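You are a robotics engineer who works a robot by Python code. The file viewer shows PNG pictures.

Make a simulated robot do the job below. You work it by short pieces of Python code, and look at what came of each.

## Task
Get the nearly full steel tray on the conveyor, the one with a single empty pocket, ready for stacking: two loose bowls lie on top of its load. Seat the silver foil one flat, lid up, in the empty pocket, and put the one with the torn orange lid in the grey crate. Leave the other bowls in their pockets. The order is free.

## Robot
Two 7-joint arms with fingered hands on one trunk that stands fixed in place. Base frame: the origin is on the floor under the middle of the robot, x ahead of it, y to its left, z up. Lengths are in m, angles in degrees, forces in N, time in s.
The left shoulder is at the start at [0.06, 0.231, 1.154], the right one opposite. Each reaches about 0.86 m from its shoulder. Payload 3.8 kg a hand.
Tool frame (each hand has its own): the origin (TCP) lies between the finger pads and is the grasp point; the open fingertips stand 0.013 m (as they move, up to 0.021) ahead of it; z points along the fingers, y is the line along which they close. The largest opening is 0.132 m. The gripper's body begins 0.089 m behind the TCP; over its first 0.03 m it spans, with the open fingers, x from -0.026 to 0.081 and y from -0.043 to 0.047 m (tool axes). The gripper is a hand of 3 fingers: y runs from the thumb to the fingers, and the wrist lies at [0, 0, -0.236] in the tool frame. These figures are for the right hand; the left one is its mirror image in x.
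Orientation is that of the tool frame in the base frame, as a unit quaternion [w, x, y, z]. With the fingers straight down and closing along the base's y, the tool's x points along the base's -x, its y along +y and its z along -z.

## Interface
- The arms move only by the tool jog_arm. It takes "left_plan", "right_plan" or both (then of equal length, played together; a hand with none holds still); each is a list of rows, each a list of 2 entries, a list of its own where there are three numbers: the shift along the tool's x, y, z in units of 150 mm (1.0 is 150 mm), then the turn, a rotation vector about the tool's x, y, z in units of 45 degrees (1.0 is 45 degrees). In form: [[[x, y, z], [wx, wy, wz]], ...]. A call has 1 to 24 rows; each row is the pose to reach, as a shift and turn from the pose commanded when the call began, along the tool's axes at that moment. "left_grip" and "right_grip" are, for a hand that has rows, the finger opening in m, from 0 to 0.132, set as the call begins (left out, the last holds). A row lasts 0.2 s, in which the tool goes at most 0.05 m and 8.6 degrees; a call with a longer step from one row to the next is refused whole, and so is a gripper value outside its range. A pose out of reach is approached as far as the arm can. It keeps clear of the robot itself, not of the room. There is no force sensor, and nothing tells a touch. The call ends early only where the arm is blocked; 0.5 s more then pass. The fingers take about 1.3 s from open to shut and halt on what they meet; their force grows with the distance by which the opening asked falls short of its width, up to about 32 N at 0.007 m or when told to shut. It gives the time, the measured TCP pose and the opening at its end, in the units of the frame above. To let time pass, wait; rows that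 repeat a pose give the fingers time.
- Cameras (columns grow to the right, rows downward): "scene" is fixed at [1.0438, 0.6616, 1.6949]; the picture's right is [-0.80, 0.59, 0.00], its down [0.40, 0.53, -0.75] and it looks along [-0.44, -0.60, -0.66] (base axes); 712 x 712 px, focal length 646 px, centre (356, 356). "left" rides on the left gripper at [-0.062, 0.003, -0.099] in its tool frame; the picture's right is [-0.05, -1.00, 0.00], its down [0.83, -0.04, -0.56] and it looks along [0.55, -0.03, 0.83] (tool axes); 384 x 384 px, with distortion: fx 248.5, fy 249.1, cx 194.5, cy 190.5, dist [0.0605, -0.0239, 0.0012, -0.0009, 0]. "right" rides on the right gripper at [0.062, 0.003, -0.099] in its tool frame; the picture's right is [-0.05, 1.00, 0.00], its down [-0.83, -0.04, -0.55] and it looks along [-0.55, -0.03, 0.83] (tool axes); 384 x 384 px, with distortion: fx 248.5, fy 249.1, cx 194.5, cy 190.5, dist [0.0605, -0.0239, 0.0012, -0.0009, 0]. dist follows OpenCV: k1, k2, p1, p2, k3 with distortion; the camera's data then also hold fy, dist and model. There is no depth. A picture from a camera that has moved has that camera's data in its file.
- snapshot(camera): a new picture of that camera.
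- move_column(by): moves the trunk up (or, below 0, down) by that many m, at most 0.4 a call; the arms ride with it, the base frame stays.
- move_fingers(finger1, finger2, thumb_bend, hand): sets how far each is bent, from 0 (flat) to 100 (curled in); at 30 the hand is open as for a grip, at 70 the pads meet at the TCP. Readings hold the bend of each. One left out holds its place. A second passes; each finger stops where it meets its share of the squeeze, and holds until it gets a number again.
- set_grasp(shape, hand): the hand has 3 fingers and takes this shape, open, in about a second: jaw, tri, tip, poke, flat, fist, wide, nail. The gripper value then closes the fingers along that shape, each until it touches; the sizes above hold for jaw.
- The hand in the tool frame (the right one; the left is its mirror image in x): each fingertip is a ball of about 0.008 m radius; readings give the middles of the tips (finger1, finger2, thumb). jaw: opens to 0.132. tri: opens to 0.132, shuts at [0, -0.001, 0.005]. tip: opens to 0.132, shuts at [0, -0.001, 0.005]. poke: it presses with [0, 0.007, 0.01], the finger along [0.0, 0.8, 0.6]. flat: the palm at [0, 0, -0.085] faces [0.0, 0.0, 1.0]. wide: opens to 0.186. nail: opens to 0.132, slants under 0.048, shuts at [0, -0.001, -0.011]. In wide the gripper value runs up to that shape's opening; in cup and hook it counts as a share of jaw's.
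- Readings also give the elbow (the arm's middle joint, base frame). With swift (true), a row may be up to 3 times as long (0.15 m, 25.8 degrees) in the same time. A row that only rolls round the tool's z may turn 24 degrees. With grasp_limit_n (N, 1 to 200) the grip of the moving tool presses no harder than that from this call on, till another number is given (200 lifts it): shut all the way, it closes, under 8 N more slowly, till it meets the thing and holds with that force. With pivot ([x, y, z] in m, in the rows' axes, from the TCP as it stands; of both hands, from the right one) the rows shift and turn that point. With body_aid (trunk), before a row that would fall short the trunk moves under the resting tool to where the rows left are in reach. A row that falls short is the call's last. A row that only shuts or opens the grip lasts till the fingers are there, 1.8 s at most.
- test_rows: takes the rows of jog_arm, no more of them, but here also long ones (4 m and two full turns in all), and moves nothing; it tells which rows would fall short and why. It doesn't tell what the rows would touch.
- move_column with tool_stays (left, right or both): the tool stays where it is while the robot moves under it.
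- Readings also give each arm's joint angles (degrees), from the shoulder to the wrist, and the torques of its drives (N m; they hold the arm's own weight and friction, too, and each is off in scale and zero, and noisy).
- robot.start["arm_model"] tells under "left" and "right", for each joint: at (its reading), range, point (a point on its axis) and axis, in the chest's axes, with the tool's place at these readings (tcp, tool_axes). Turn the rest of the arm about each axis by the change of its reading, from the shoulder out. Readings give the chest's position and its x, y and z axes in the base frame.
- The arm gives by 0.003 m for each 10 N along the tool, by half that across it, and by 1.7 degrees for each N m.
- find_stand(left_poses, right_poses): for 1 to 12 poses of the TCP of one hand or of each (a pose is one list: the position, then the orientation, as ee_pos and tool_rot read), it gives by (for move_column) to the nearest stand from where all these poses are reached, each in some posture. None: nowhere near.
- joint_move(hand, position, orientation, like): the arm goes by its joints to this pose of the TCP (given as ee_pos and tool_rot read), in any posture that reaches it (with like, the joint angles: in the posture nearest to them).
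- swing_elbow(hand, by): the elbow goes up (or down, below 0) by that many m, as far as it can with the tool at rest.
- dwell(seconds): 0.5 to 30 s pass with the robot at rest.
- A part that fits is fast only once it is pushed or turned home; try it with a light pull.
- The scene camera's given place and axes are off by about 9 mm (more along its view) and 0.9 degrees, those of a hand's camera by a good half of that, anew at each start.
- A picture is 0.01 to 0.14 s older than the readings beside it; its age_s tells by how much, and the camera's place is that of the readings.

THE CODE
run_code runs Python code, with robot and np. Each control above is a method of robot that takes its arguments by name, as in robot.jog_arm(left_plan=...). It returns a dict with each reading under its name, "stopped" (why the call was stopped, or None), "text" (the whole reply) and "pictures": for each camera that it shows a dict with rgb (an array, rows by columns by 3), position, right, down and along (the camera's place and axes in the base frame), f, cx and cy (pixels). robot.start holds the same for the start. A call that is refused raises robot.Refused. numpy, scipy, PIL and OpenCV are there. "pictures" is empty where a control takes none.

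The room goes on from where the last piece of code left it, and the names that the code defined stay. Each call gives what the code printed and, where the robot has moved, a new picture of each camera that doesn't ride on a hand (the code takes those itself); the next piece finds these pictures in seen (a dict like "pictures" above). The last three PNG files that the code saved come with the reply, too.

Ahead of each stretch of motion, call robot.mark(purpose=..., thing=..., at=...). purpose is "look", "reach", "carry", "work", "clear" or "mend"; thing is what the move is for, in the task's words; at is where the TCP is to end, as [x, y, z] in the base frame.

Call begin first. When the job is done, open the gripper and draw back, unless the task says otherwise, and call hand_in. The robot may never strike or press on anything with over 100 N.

Request:
begin()

```text
The code runs in /workdir/runs/start0.
t: 0.0
left_ee_pos: [0.3711, 0.236, 1.2892]
left_tool_rot: [0.0, 0.0, 1.0, -0.001]
left_gripper_width: 0.1318
left_shape: jaw
left_bend: [30.0, 30.0, 30.0]
left_fingertips: [[-0.0117, 0.0732, 0.0052], [0.0123, 0.0737, 0.0055], [0.0001, -0.0741, 0.0034]]
left_joint angles: [169.5, 75.6, -104.2, 88.7, -43.6, 115.2, -39.7]
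left_joint torques: [9.25, -4.19, 4.38, -3.11, -0.01, -0.06, 0.05]
left_elbow: [0.1879, 0.4205, 1.3792]
right_ee_pos: [0.3521, -0.1192, 1.2295]
right_tool_rot: [0.0, 0.0, 1.0, -0.001]
right_gripper_width: 0.1319
right_shape: jaw
right_bend: [30.0, 30.0, 30.0]
right_fingertips: [[0.0124, 0.0736, 0.0051], [-0.0126, 0.0738, 0.0049], [0.0001, -0.0746, 0.0041]]
right_joint angles: [137.6, 62.0, -59.8, 100.3, 130.1, -115.2, -6.8]
right_joint torques: [11.9, 1.79, 4.45, -3.85, 0.06, -0.17, 0.02]
right_elbow: [0.2982, -0.3752, 1.3237]
trunk travel left (down, up): [-0.423, 0.058]
chest position: [0.0239, -0.0007, 1.1255]
chest axes: [[0.9375, -0.0002, -0.3479], [0.0002, 1.0, 0.0], [0.3479, -0.0001, 0.9375]]
at 0 s; pictures: scene
```

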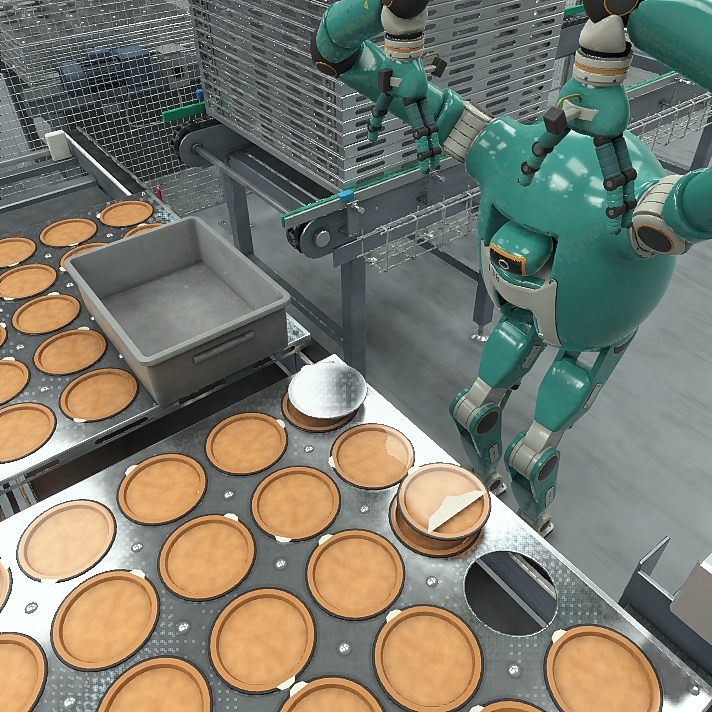

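```python
from PIL import Image
import cv2
print(robot.start.keys())
print(robot.start['arm_model'])
P={}
for c in ['scene','left','right']:
    r=robot.snapshot(camera=c)
    p=r['pictures'][c]; P[c]=p
    print(c,{k:v for k,v in p.items() if k!='rgb'})
Image.fromarray(P['left']['rgb']).resize((768,768),Image.LANCZOS).save('l.png')
Image.fromarray(P['right']['rgb']).resize((768,768),Image.LANCZOS).save('r.png')
Image.fromarray(P['scene']['rgb'][330:660,260:590]).resize((1320,1320),Image.LANCZOS).save('s.png')
```

```text
dict_keys(['stopped', 'text', 't', 'left_ee_pos', 'left_tool_rot', 'left_gripper_width', 'left_shape', 'left_bend', 'left_fingertips', 'left_joint angles', 'left_joint torques', 'left_elbow', 'right_ee_pos', 'right_tool_rot', 'right_gripper_width', 'right_shape', 'right_bend', 'right_fingertips', 'right_joint angles', 'right_joint torques', 'right_elbow', 'trunk travel left (down, up)', 'chest position', 'chest axes', 'pictures', 'arm_model'])
{'left': {'at': [169.53, 75.62, -104.22, 88.69, -43.64, 115.16, -39.68], 'range': [[-66.0, 170.0], [-23.0, 147.0], [-147.0, 147.0], [2.0, 144.0], [-164.0, 164.0], [-115.0, 115.0], [-172.0, 172.0]], 'point': [[0.02, 0.1739, 0.0], [0.0237, 0.2309, 0.0386], [0.0329, 0.295, 0.1106], [0.066, 0.4233, 0.2956], [0.106, 0.377, 0.3744], [0.1857, 0.2361, 0.4958], [0.2048, 0.236, 0.4443]], 'axis': [[0.0, -0.9553, -0.2955], [-0.9834, -0.0537, 0.1736], [-0.0951, -0.6618, -0.7436], [0.9152, 0.2357, -0.3269], [-0.3937, 0.6963, -0.6001], [0.7218, 0.6384, 0.2673], [-0.3479, 0.0007, 0.9375]], 'slides': [False, False, False, False, False, False, False], 'tcp': [0.2679, 0.2359, 0.2743], 'tool_axes': [[-0.9375, 0.0001, -0.3479], [0.0004, 1.0, -0.0006], [0.3479, -0.0007, -0.9375]]}, 'right': {'at': [137.57, 61.96, -59.79, 100.26, 130.14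, -115.16, -6.83], 'range': [[-66.0, 170.0], [-23.0, 147.0], [-147.0, 147.0], [2.0, 144.0], [-164.0, 164.0], [-115.0, 115.0], [-172.0, 172.0]], 'point': [[0.02, -0.1739, 0.0], [0.0338, -0.2324, 0.0339], [0.0801, -0.2825, 0.1024], [0.1894, -0.3752, 0.2793], [0.1991, -0.3004, 0.3445], [0.1896, -0.1186, 0.4329], [0.2088, -0.1186, 0.3813]], 'axis': [[0.0, -0.9553, 0.2955], [0.7381, -0.1994, -0.6446], [0.479, -0.5181, 0.7087], [-0.8769, -0.2462, 0.4128], [-0.0466, 0.8983, 0.4368], [0.931, -0.1194, 0.3449], [0.3474, 0.0006, -0.9377]], 'slides': [False, False, False, False, False, False, False], 'tcp': [0.2718, -0.1185, 0.2113], 'tool_axes': [[-0.9377, 0.0006, -0.3474], [0.0003, 1.0, 0.0008], [0.3474, 0.0006, -0.9377]]}}
scene {'position': array([1.0438, 0.6616, 1.6949]), 'right': array([-0.8038,  0.5949,  0.    ]), 'down': array([ 0.3953,  0.5342, -0.7472]), 'along': array([-0.4445, -0.6006, -0.6646]), 'f': 645.5, 'cx': 356.0, 'cy': 356.0, 'age_s': 0.095}
left {'position': array([0.4315, 0.2395, 1.3874]), 'right': array([ 5.170e-02, -9.987e-01,  1.000e-04]), 'down': array([-0.831 , -0.0429,  0.5546]), 'along': array([-0.5538, -0.0288, -0.8321]), 'f': 248.5, 'cx': 194.5, 'cy': 190.5, 'fy': 249.1, 'dist': array([ 0.0605, -0.0239,  0.0012, -0.0009,  0.    ]), 'model': 'radial', 'age_s': 0.043}
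right {'position': array([ 0.2875, -0.115 ,  1.3298]), 'right': array([0.0524, 0.9986, 0.0021]), 'down': array([ 0.8307, -0.0448,  0.5548]), 'along': array([ 0.5542, -0.0273, -0.8319]), 'f': 248.5, 'cx': 194.5, 'cy': 190.5, 'fy': 249.1, 'dist': array([ 0.0605, -0.0239,  0.0012, -0.0009,  0.    ]), 'model': 'radial', 'age_s': 0.023}
at 0 s; pictures: l.png, r.png, s.png
```

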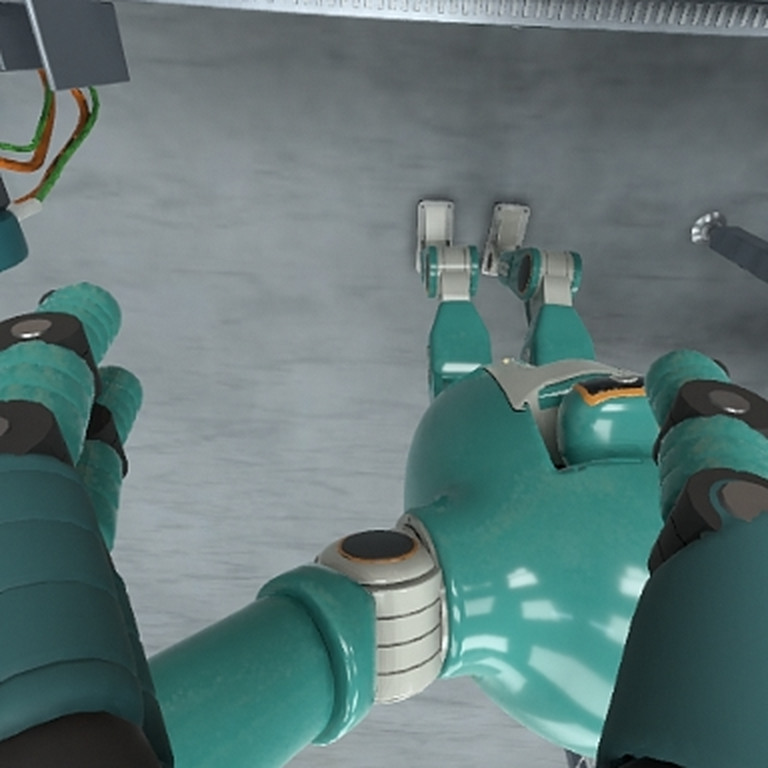

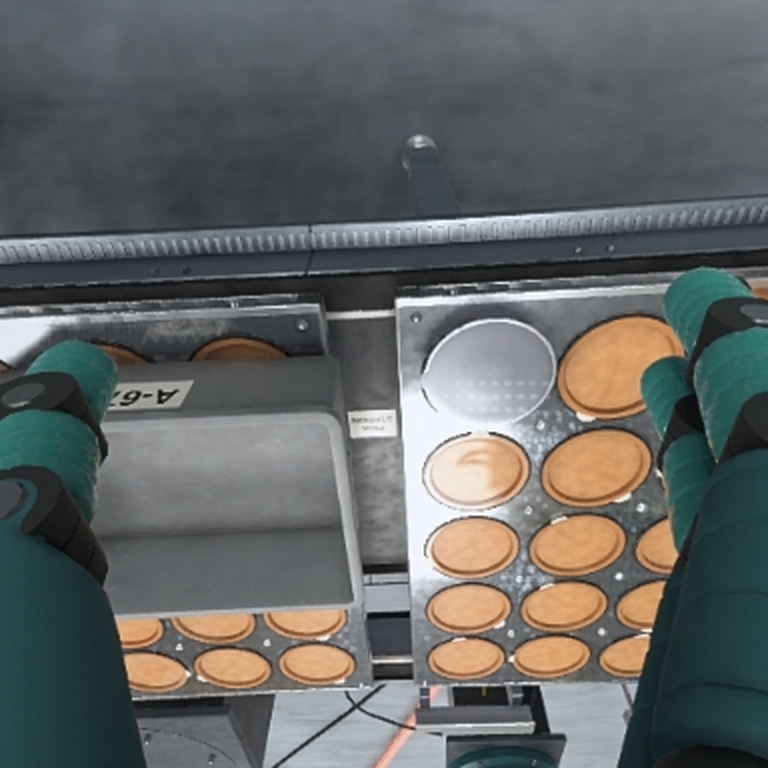

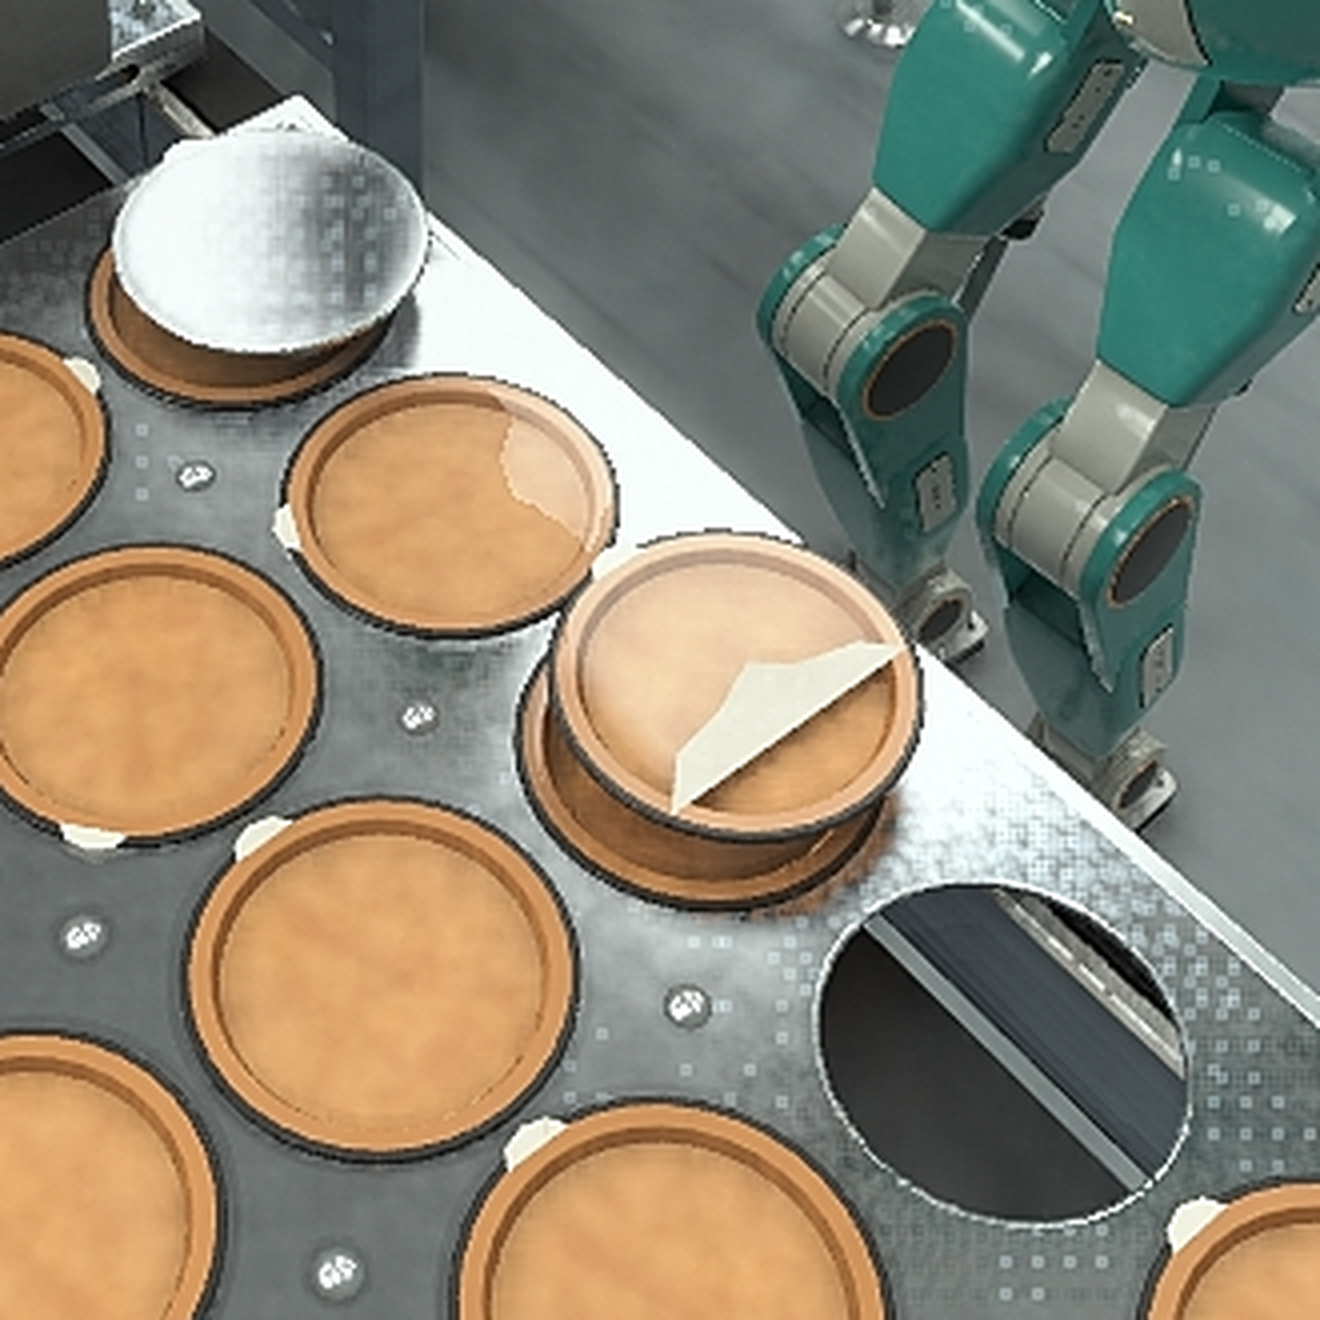

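```python
def ray(p,uv):
    uv=np.array(uv,float).reshape(-1,2)
    if 'dist' in p:
        K=np.array([[p['f'],0,p['cx']],[0,p['fy'],p['cy']],[0,0,1]])
        n=cv2.undistortPoints(uv.reshape(-1,1,2),K,np.array(p['dist'],float)).reshape(-1,2)
    else:
        n=(uv-[p['cx'],p['cy']])/p['f']
    d=n[:,:1]*p['right']+n[:,1:]*p['down']+p['along']
    return d/np.linalg.norm(d,axis=1,keepdims=True)
def proj(p,X):
    X=np.array(X,float).reshape(-1,3)-p['position']
    c=np.stack([X@p['right'],X@p['down'],X@p['along']],1)
    if 'dist' in p:
        K=np.array([[p['f'],0,p['cx']],[0,p['fy'],p['cy']],[0,0,1]])
        return cv2.projectPoints(c,np.zeros(3),np.zeros(3),K,np.array(p['dist'],float))[0].reshape(-1,2)
    return c[:,:2]/c[:,2:]*p['f']+[p['cx'],p['cy']]
def onz(p,uv,z):
    d=ray(p,uv); t=(z-p['position'][2])/d[:,2]
    return p['position']+d*t[:,None]
def tri(ps,uvs):
    A=np.zeros((3,3));b=np.zeros(3);ds=[]
    for p,uv in zip(ps,uvs):
        d=ray(p,uv)[0];M=np.eye(3)-np.outer(d,d);A+=M;b+=M@p['position'];ds.append(M)
    X=np.linalg.solve(A,b)
    return X,[np.linalg.norm(M@(X-p['position'])) for M,p in zip(ds,ps)]
def crop(p,x0,y0,x1,y1,s,name,step=20):
    from PIL import ImageDraw
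    im=Image.fromarray(p['rgb'][y0:y1,x0:x1]).resize(((x1-x0)*s,(y1-y0)*s),Image.BICUBIC)
    d=ImageDraw.Draw(im)
    for x in range((x0//step+1)*step,x1,step):
        d.line([((x-x0+.5)*s,0),((x-x0+.5)*s,8)],fill='red'); d.text(((x-x0+.5)*s+2,8),str(x),fill='red')
    for y in range((y0//step+1)*step,y1,step):
        d.line([(0,(y-y0+.5)*s),(8,(y-y0+.5)*s)],fill='red'); d.text((10,(y-y0+.5)*s-5),str(y),fill='red')
    if name: im.save(name)
    return im
crop(P['right'],140,120,384,360,5,'r.png')
crop(P['scene'],40,180,380,520,4,'s.png')
for a,b in [((327.5,390),(244.5,186)),((372,455.5),(310,184)),((246,443),(238,235.5)),((295,503),(298,233.5)),((162,488),(236,273.5)),((207,556),(289,272.5)),((309,448.5),(270,213)),((228,495),(264.5,255.5))]:
    print(tri([P['scene'],P['right']],[a,b]))
```

```text
(array([ 0.58923426, -0.02650965,  0.87733809]), [np.float64(0.00761957087870188), np.float64(0.007619570878701794)])
(array([0.60503183, 0.12413439, 0.85492886]), [np.float64(0.006368816133651225), np.float64(0.006368816133651232)])
(array([ 0.76058754, -0.0277406 ,  0.84991402]), [np.float64(0.005889043324723637), np.float64(0.005889043324723597)])
(array([0.75899251, 0.1261556 , 0.85134646]), [np.float64(0.0060363885150563346), np.float64(0.006036388515056369)])
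(array([ 0.91517513, -0.02654602,  0.84841855]), [np.float64(0.005220980551223802), np.float64(0.005220980551223829)])
(array([0.91276975, 0.12728796, 0.85110031]), [np.float64(0.004845438948481616), np.float64(0.004845438948481585)])
(array([0.68303131, 0.04713424, 0.85426211]), [np.float64(0.003894126770504808), np.float64(0.0038941267705048864)])
(array([0.83728017, 0.04942705, 0.85128875]), [np.float64(0.004549542299680895), np.float64(0.004549542299680944)])
at 0 s; pictures: r.png, s.png
```

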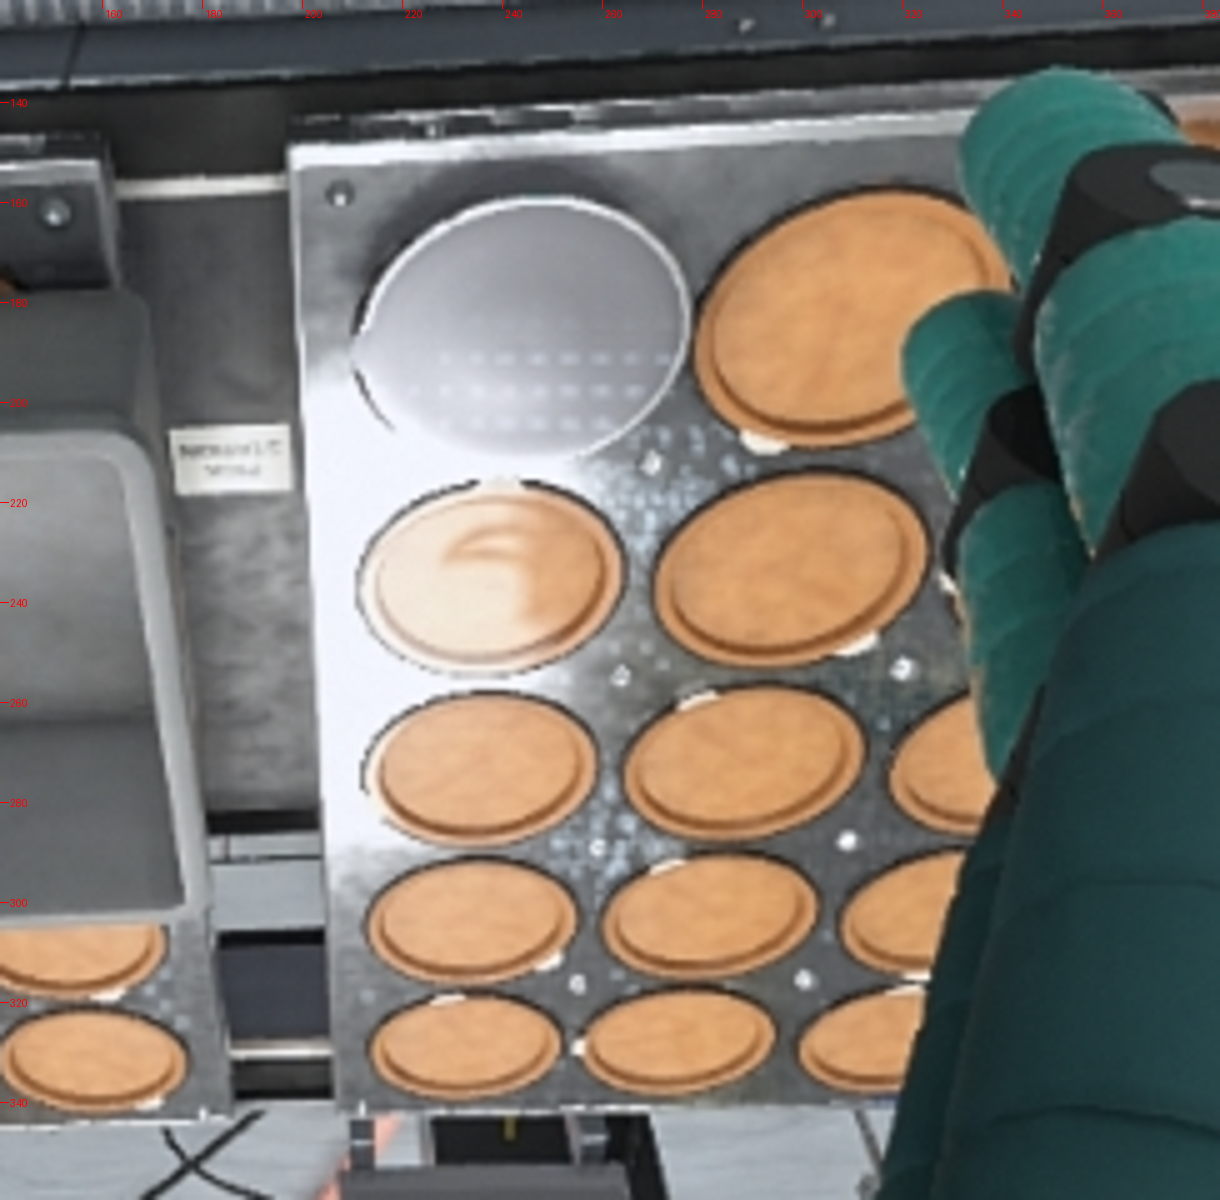

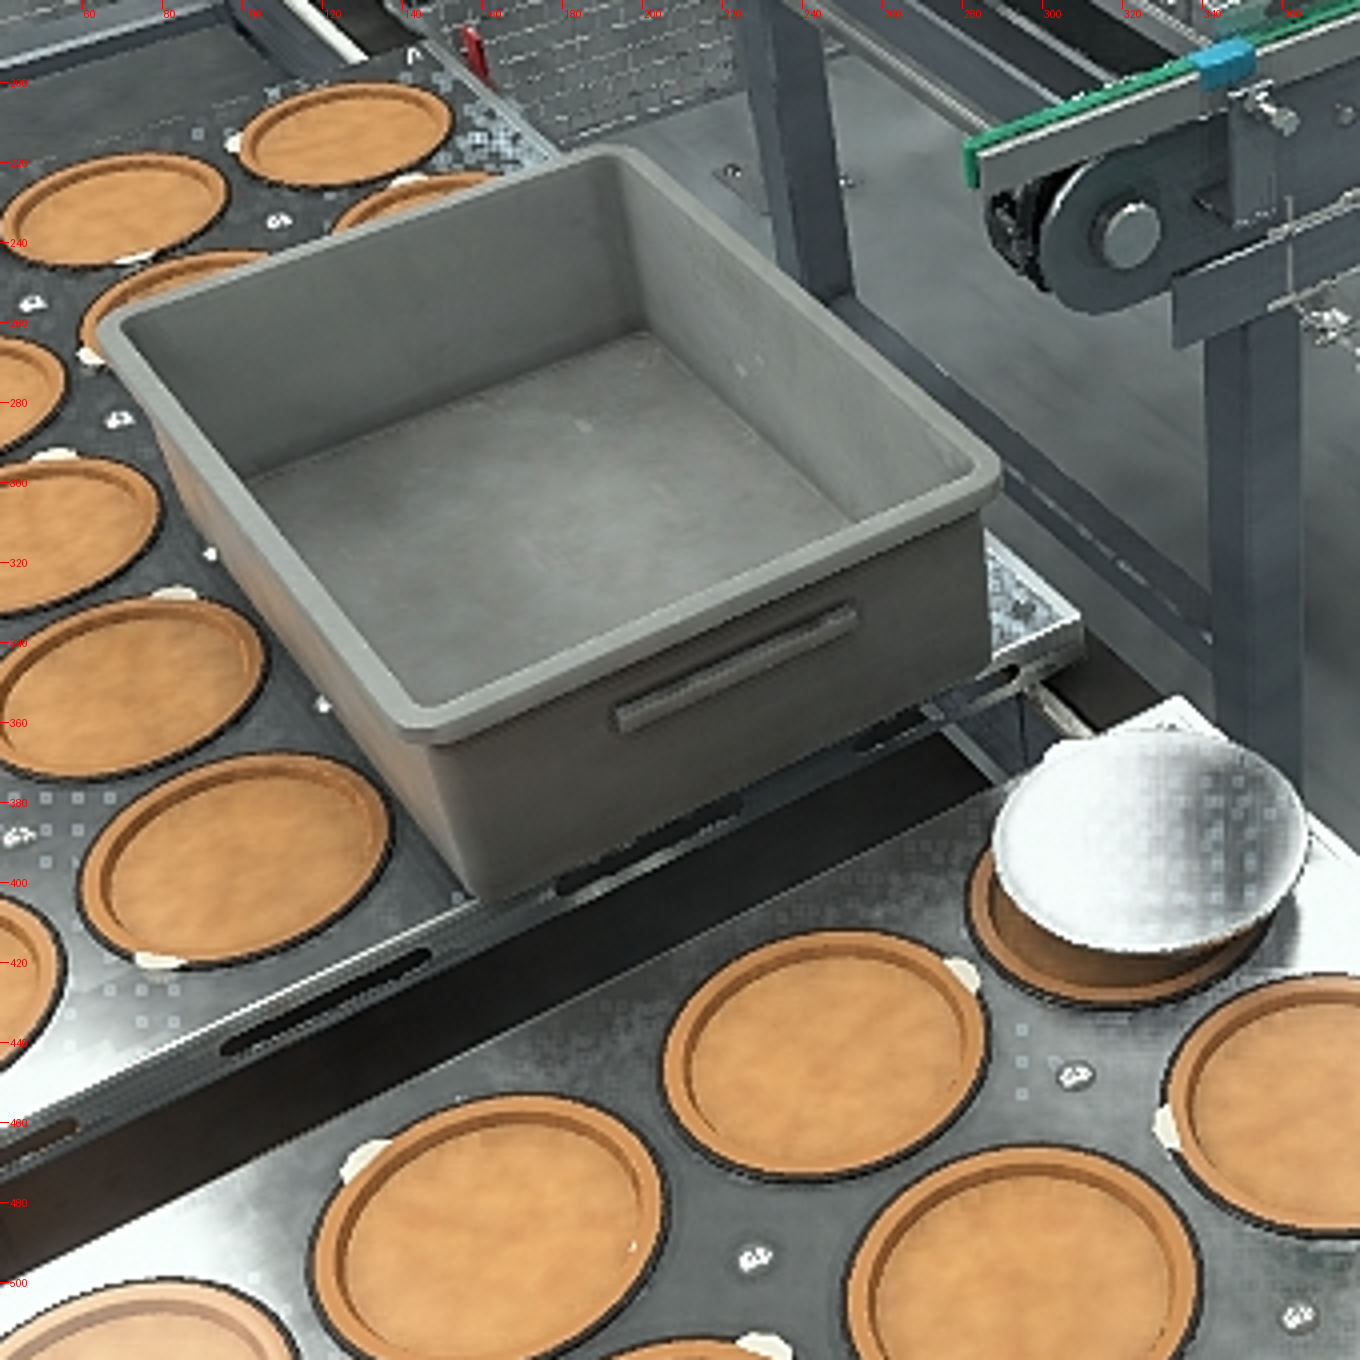

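```python
from scipy.optimize import least_squares
from scipy.ndimage import map_coordinates
from PIL import ImageDraw
def circ(c,r,n=72,nrm=(0,0)):
    a=np.linspace(0,2*np.pi,n,endpoint=False)
    X=np.stack([r*np.cos(a),r*np.sin(a),0*a],1)
    X[:,2]=nrm[0]*X[:,0]+nrm[1]*X[:,1]
    return X+np.array(c)
def fitbox(p,box,z):
    def f(x):
        uv=proj(p,circ([x[0],x[1],z],x[2],360))
        return [uv[:,0].min()-box[0],uv[:,1].min()-box[1],uv[:,0].max()-box[2],uv[:,1].max()-box[3]]
    c=onz(p,[(box[0]+box[2])/2,(box[1]+box[3])/2],z)[0]
    s=least_squares(f,[c[0],c[1],.07]); return s.x.round(4),s.fun.round(2)
def sb(b): return [260+b[0]/4-.5,330+b[1]/4-.5,260+b[2]/4-.5,330+b[3]/4-.5]
S=P['scene']
B={'torn':(548,530,922,842),'foil':(113,130,430,353),'hole':(815,882,1192,1225),'b01':(281,373,619,638),'b12':(184,796,579,1163)}
for k,b in B.items():
    for z in (0.85,0.87,0.885,0.9):
        print(k,z,*fitbox(S,sb(b),z))
def rb(b): return [140+b[0]/5-.5,120+b[1]/5-.5,140+b[2]/5-.5,120+b[3]/5-.5]
for k,b in {'foil':(355,196,692,462),'b10':(356,477,627,678),'b11':(651,469,932,669),'b20':(361,688,600,846)}.items():
    for z in (0.85,0.87,0.885,0.9):
        print('R',k,z,*fitbox(P['right'],rb(b),z))
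crop(S,375,445,505,575,10,'s.png',10)
crop(S,270,345,390,445,10,'s2.png',10)
crop(S,300,0,712,260,3,'s3.png')
for h in ['left','right']:
    from scipy.spatial.transform import Rotation as Rot
    q=robot.start[h+'_tool_rot'];R=Rot.from_quat([q[1],q[2],q[3],q[0]]).as_matrix()
    T=np.array(robot.start[h+'_fingertips'])@R.T+robot.start[h+'_ee_pos']
    print(h,proj(S,T))
```

```text
torn 0.85 [0.5701 0.2522 0.0735] [-0.17  0.21  0.17 -0.19]
torn 0.87 [0.5813 0.2619 0.0718] [-0.17  0.21  0.17 -0.19]
torn 0.885 [0.5898 0.2692 0.0705] [-0.17  0.21  0.17 -0.19]
torn 0.9 [0.5982 0.2764 0.0692] [-0.17  0.21  0.17 -0.19]
foil 0.85 [ 0.5758 -0.0602  0.0738] [-0.02  0.02  0.02 -0.02]
foil 0.87 [ 0.5869 -0.0431  0.072 ] [-0.02  0.02  0.02 -0.02]
foil 0.885 [ 0.5952 -0.0303  0.0707] [-0.02  0.02  0.02 -0.02]
foil 0.9 [ 0.6035 -0.0175  0.0694] [-0.02  0.02  0.02 -0.02]
hole 0.85 [0.5992 0.4227 0.0644] [ 0.31 -0.35 -0.3   0.31]
hole 0.87 [0.6098 0.4284 0.0628] [ 0.31 -0.35 -0.3   0.31]
hole 0.885 [0.6176 0.4326 0.0617] [ 0.31 -0.35 -0.3   0.31]
hole 0.9 [0.6255 0.4369 0.0606] [ 0.31 -0.35 -0.3   0.31]
b01 0.85 [0.605  0.1139 0.0711] [-0.1   0.14  0.1  -0.12]
b01 0.87 [0.6154 0.1268 0.0694] [-0.1   0.14  0.1  -0.12]
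b01 0.885 [0.6232 0.1365 0.0682] [-0.1   0.14  0.1  -0.12]
b01 0.9 [0.631  0.1463 0.0669] [-0.1   0.14  0.1  -0.12]
b12 0.85 [0.7565 0.2707 0.071 ] [-0.33  0.38  0.33 -0.34]
b12 0.87 [0.7633 0.2799 0.0693] [-0.33  0.38  0.33 -0.34]
b12 0.885 [0.7684 0.2869 0.0681] [-0.33  0.38  0.33 -0.34]
b12 0.9 [0.7735 0.2938 0.0668] [-0.33  0.38  0.33 -0.34]
R foil 0.85 [ 0.6045 -0.0171  0.0747] [ 0.76 -0.84 -0.74  0.97]
R foil 0.87 [ 0.5913 -0.0212  0.0716] [ 0.76 -0.84 -0.74  0.97]
R foil 0.885 [ 0.5814 -0.0242  0.0693] [ 0.76 -0.84 -0.74  0.97]
R foil 0.9 [ 0.5715 -0.0273  0.0669] [ 0.76 -0.84 -0.74  0.97]
R b10 0.85 [ 0.7571 -0.025   0.0711] [-0.13  0.17  0.13 -0.19]
R b10 0.87 [ 0.7375 -0.0287  0.0681] [-0.13  0.17  0.13 -0.19]
R b10 0.885 [ 0.7228 -0.0316  0.0659] [-0.13  0.17  0.13 -0.19]
R b10 0.9 [ 0.7081 -0.0344  0.0637] [-0.13  0.17  0.13 -0.19]
R b11 0.85 [0.7583 0.1292 0.0702] [-0.01  0.01  0.01 -0.01]
R b11 0.87 [0.7386 0.119  0.0673] [-0.01  0.01  0.01 -0.01]
R b11 0.885 [0.7239 0.1114 0.0651] [-0.01  0.01  0.01 -0.01]
R b11 0.9 [0.7092 0.1037 0.0629] [-0.01  0.01  0.01 -0.01]
R b20 0.85 [ 0.9078 -0.0253  0.0703] [-0.07  0.1   0.07 -0.11]
R b20 0.87 [ 0.882  -0.029   0.0674] [-0.07  0.1   0.07 -0.11]
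R b20 0.885 [ 0.8626 -0.0318  0.0652] [-0.07  0.1   0.07 -0.11]
R b20 0.9 [ 0.8432 -0.0346  0.063 ] [-0.07  0.1   0.07 -0.11]
left [[622.65681316 237.93689843]
 [635.10728706 232.16044731]
 [536.47969848 187.5182311 ]]
right [[445.24186872 168.9244902 ]
 [433.80935906 172.9910626 ]
 [382.87885038 139.69557245]]
at 0 s; pictures: s.png, s2.png, s3.png
```

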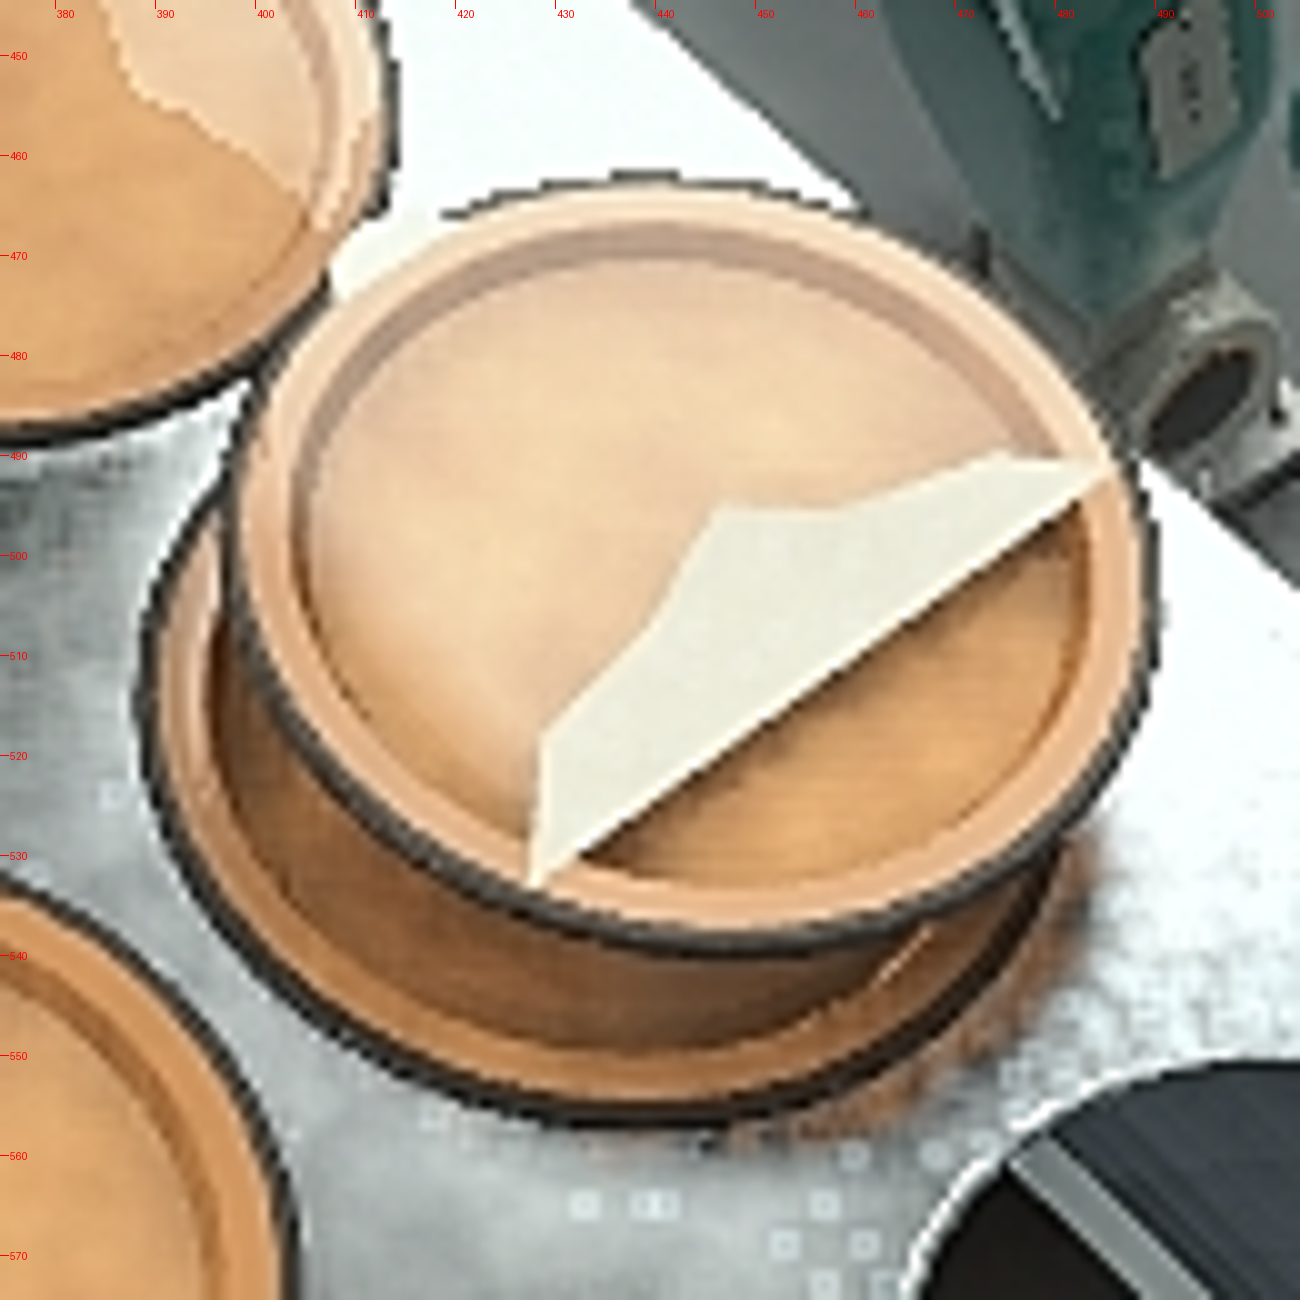

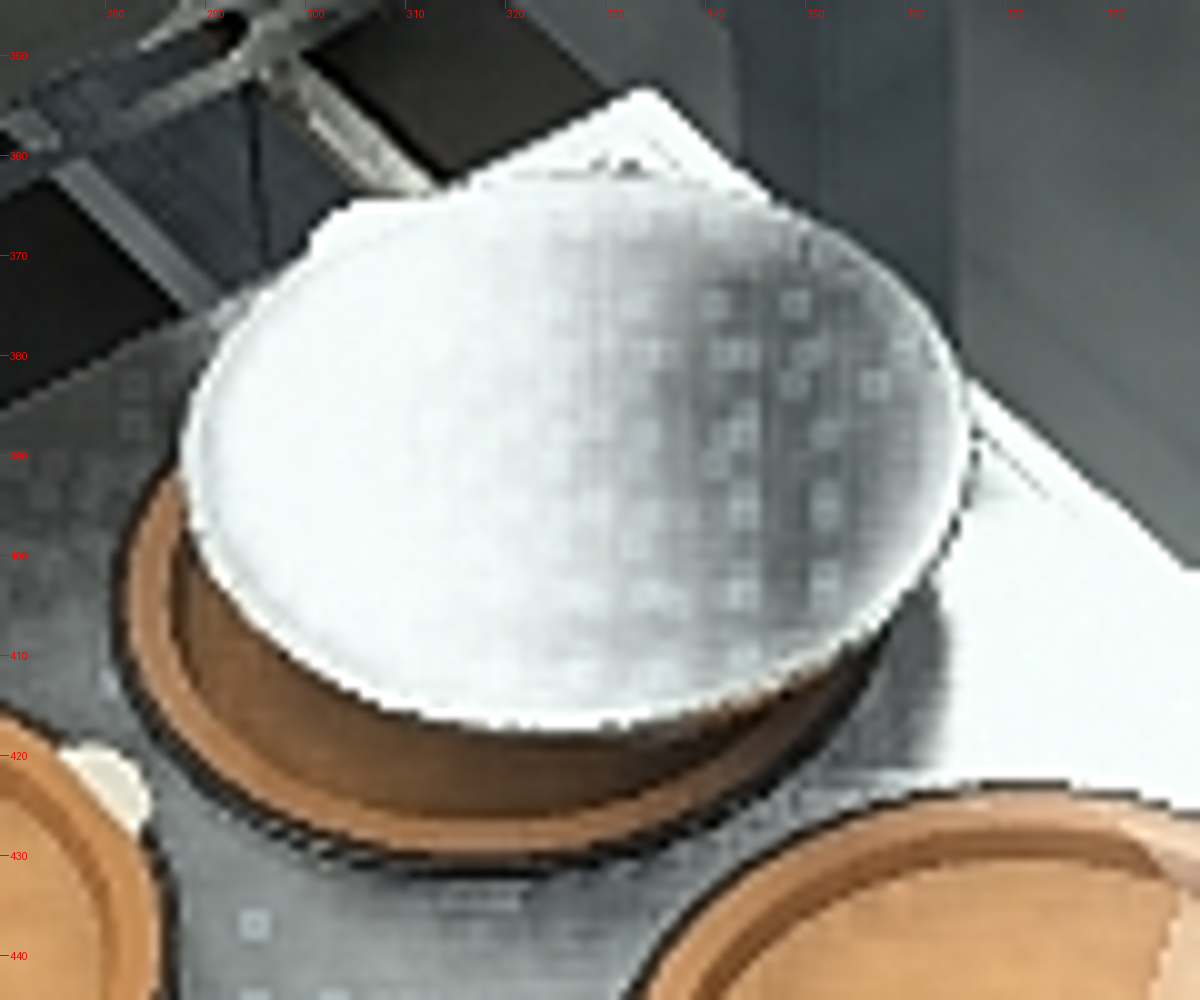

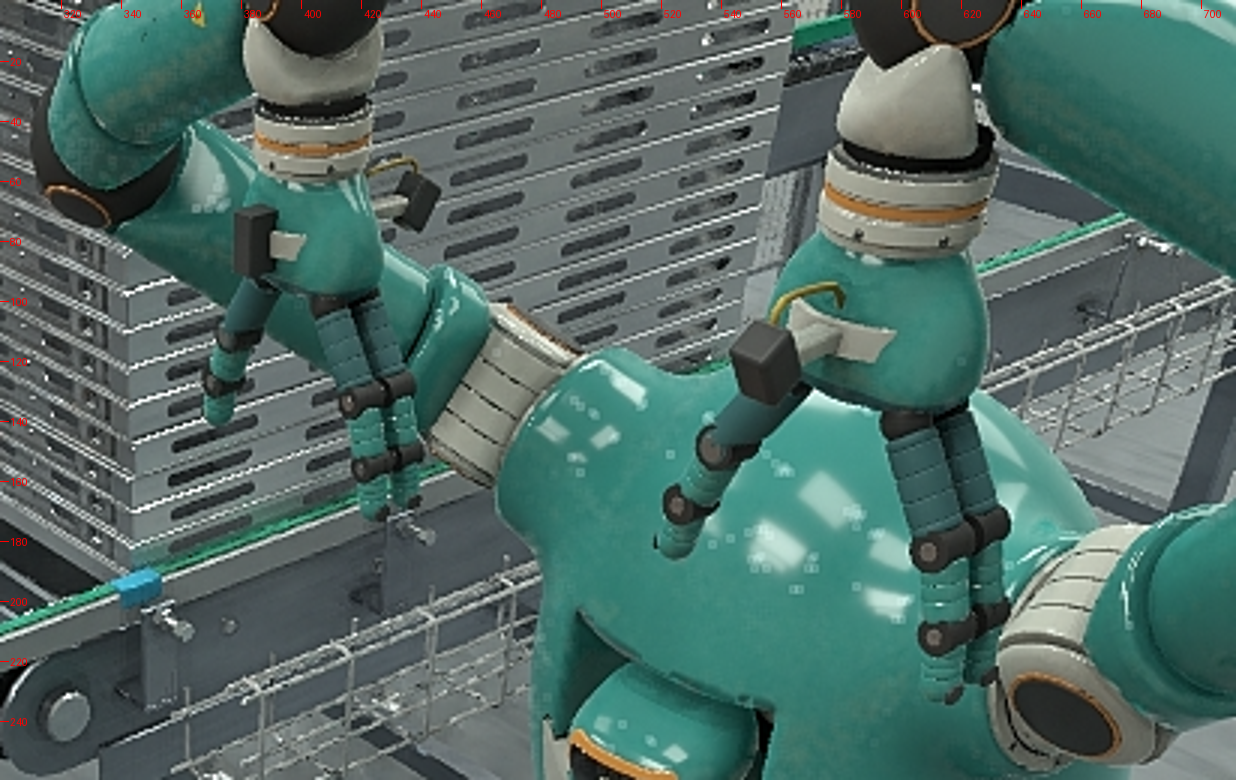

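```python
crop(S,355,110,455,185,12,'s.png',5)
crop(S,505,150,650,245,9,'s2.png',5)
crop(P['right'],0,120,220,360,5,'r.png',10)
```

```text
at 0 s; pictures: s.png, s2.png, r.png
```

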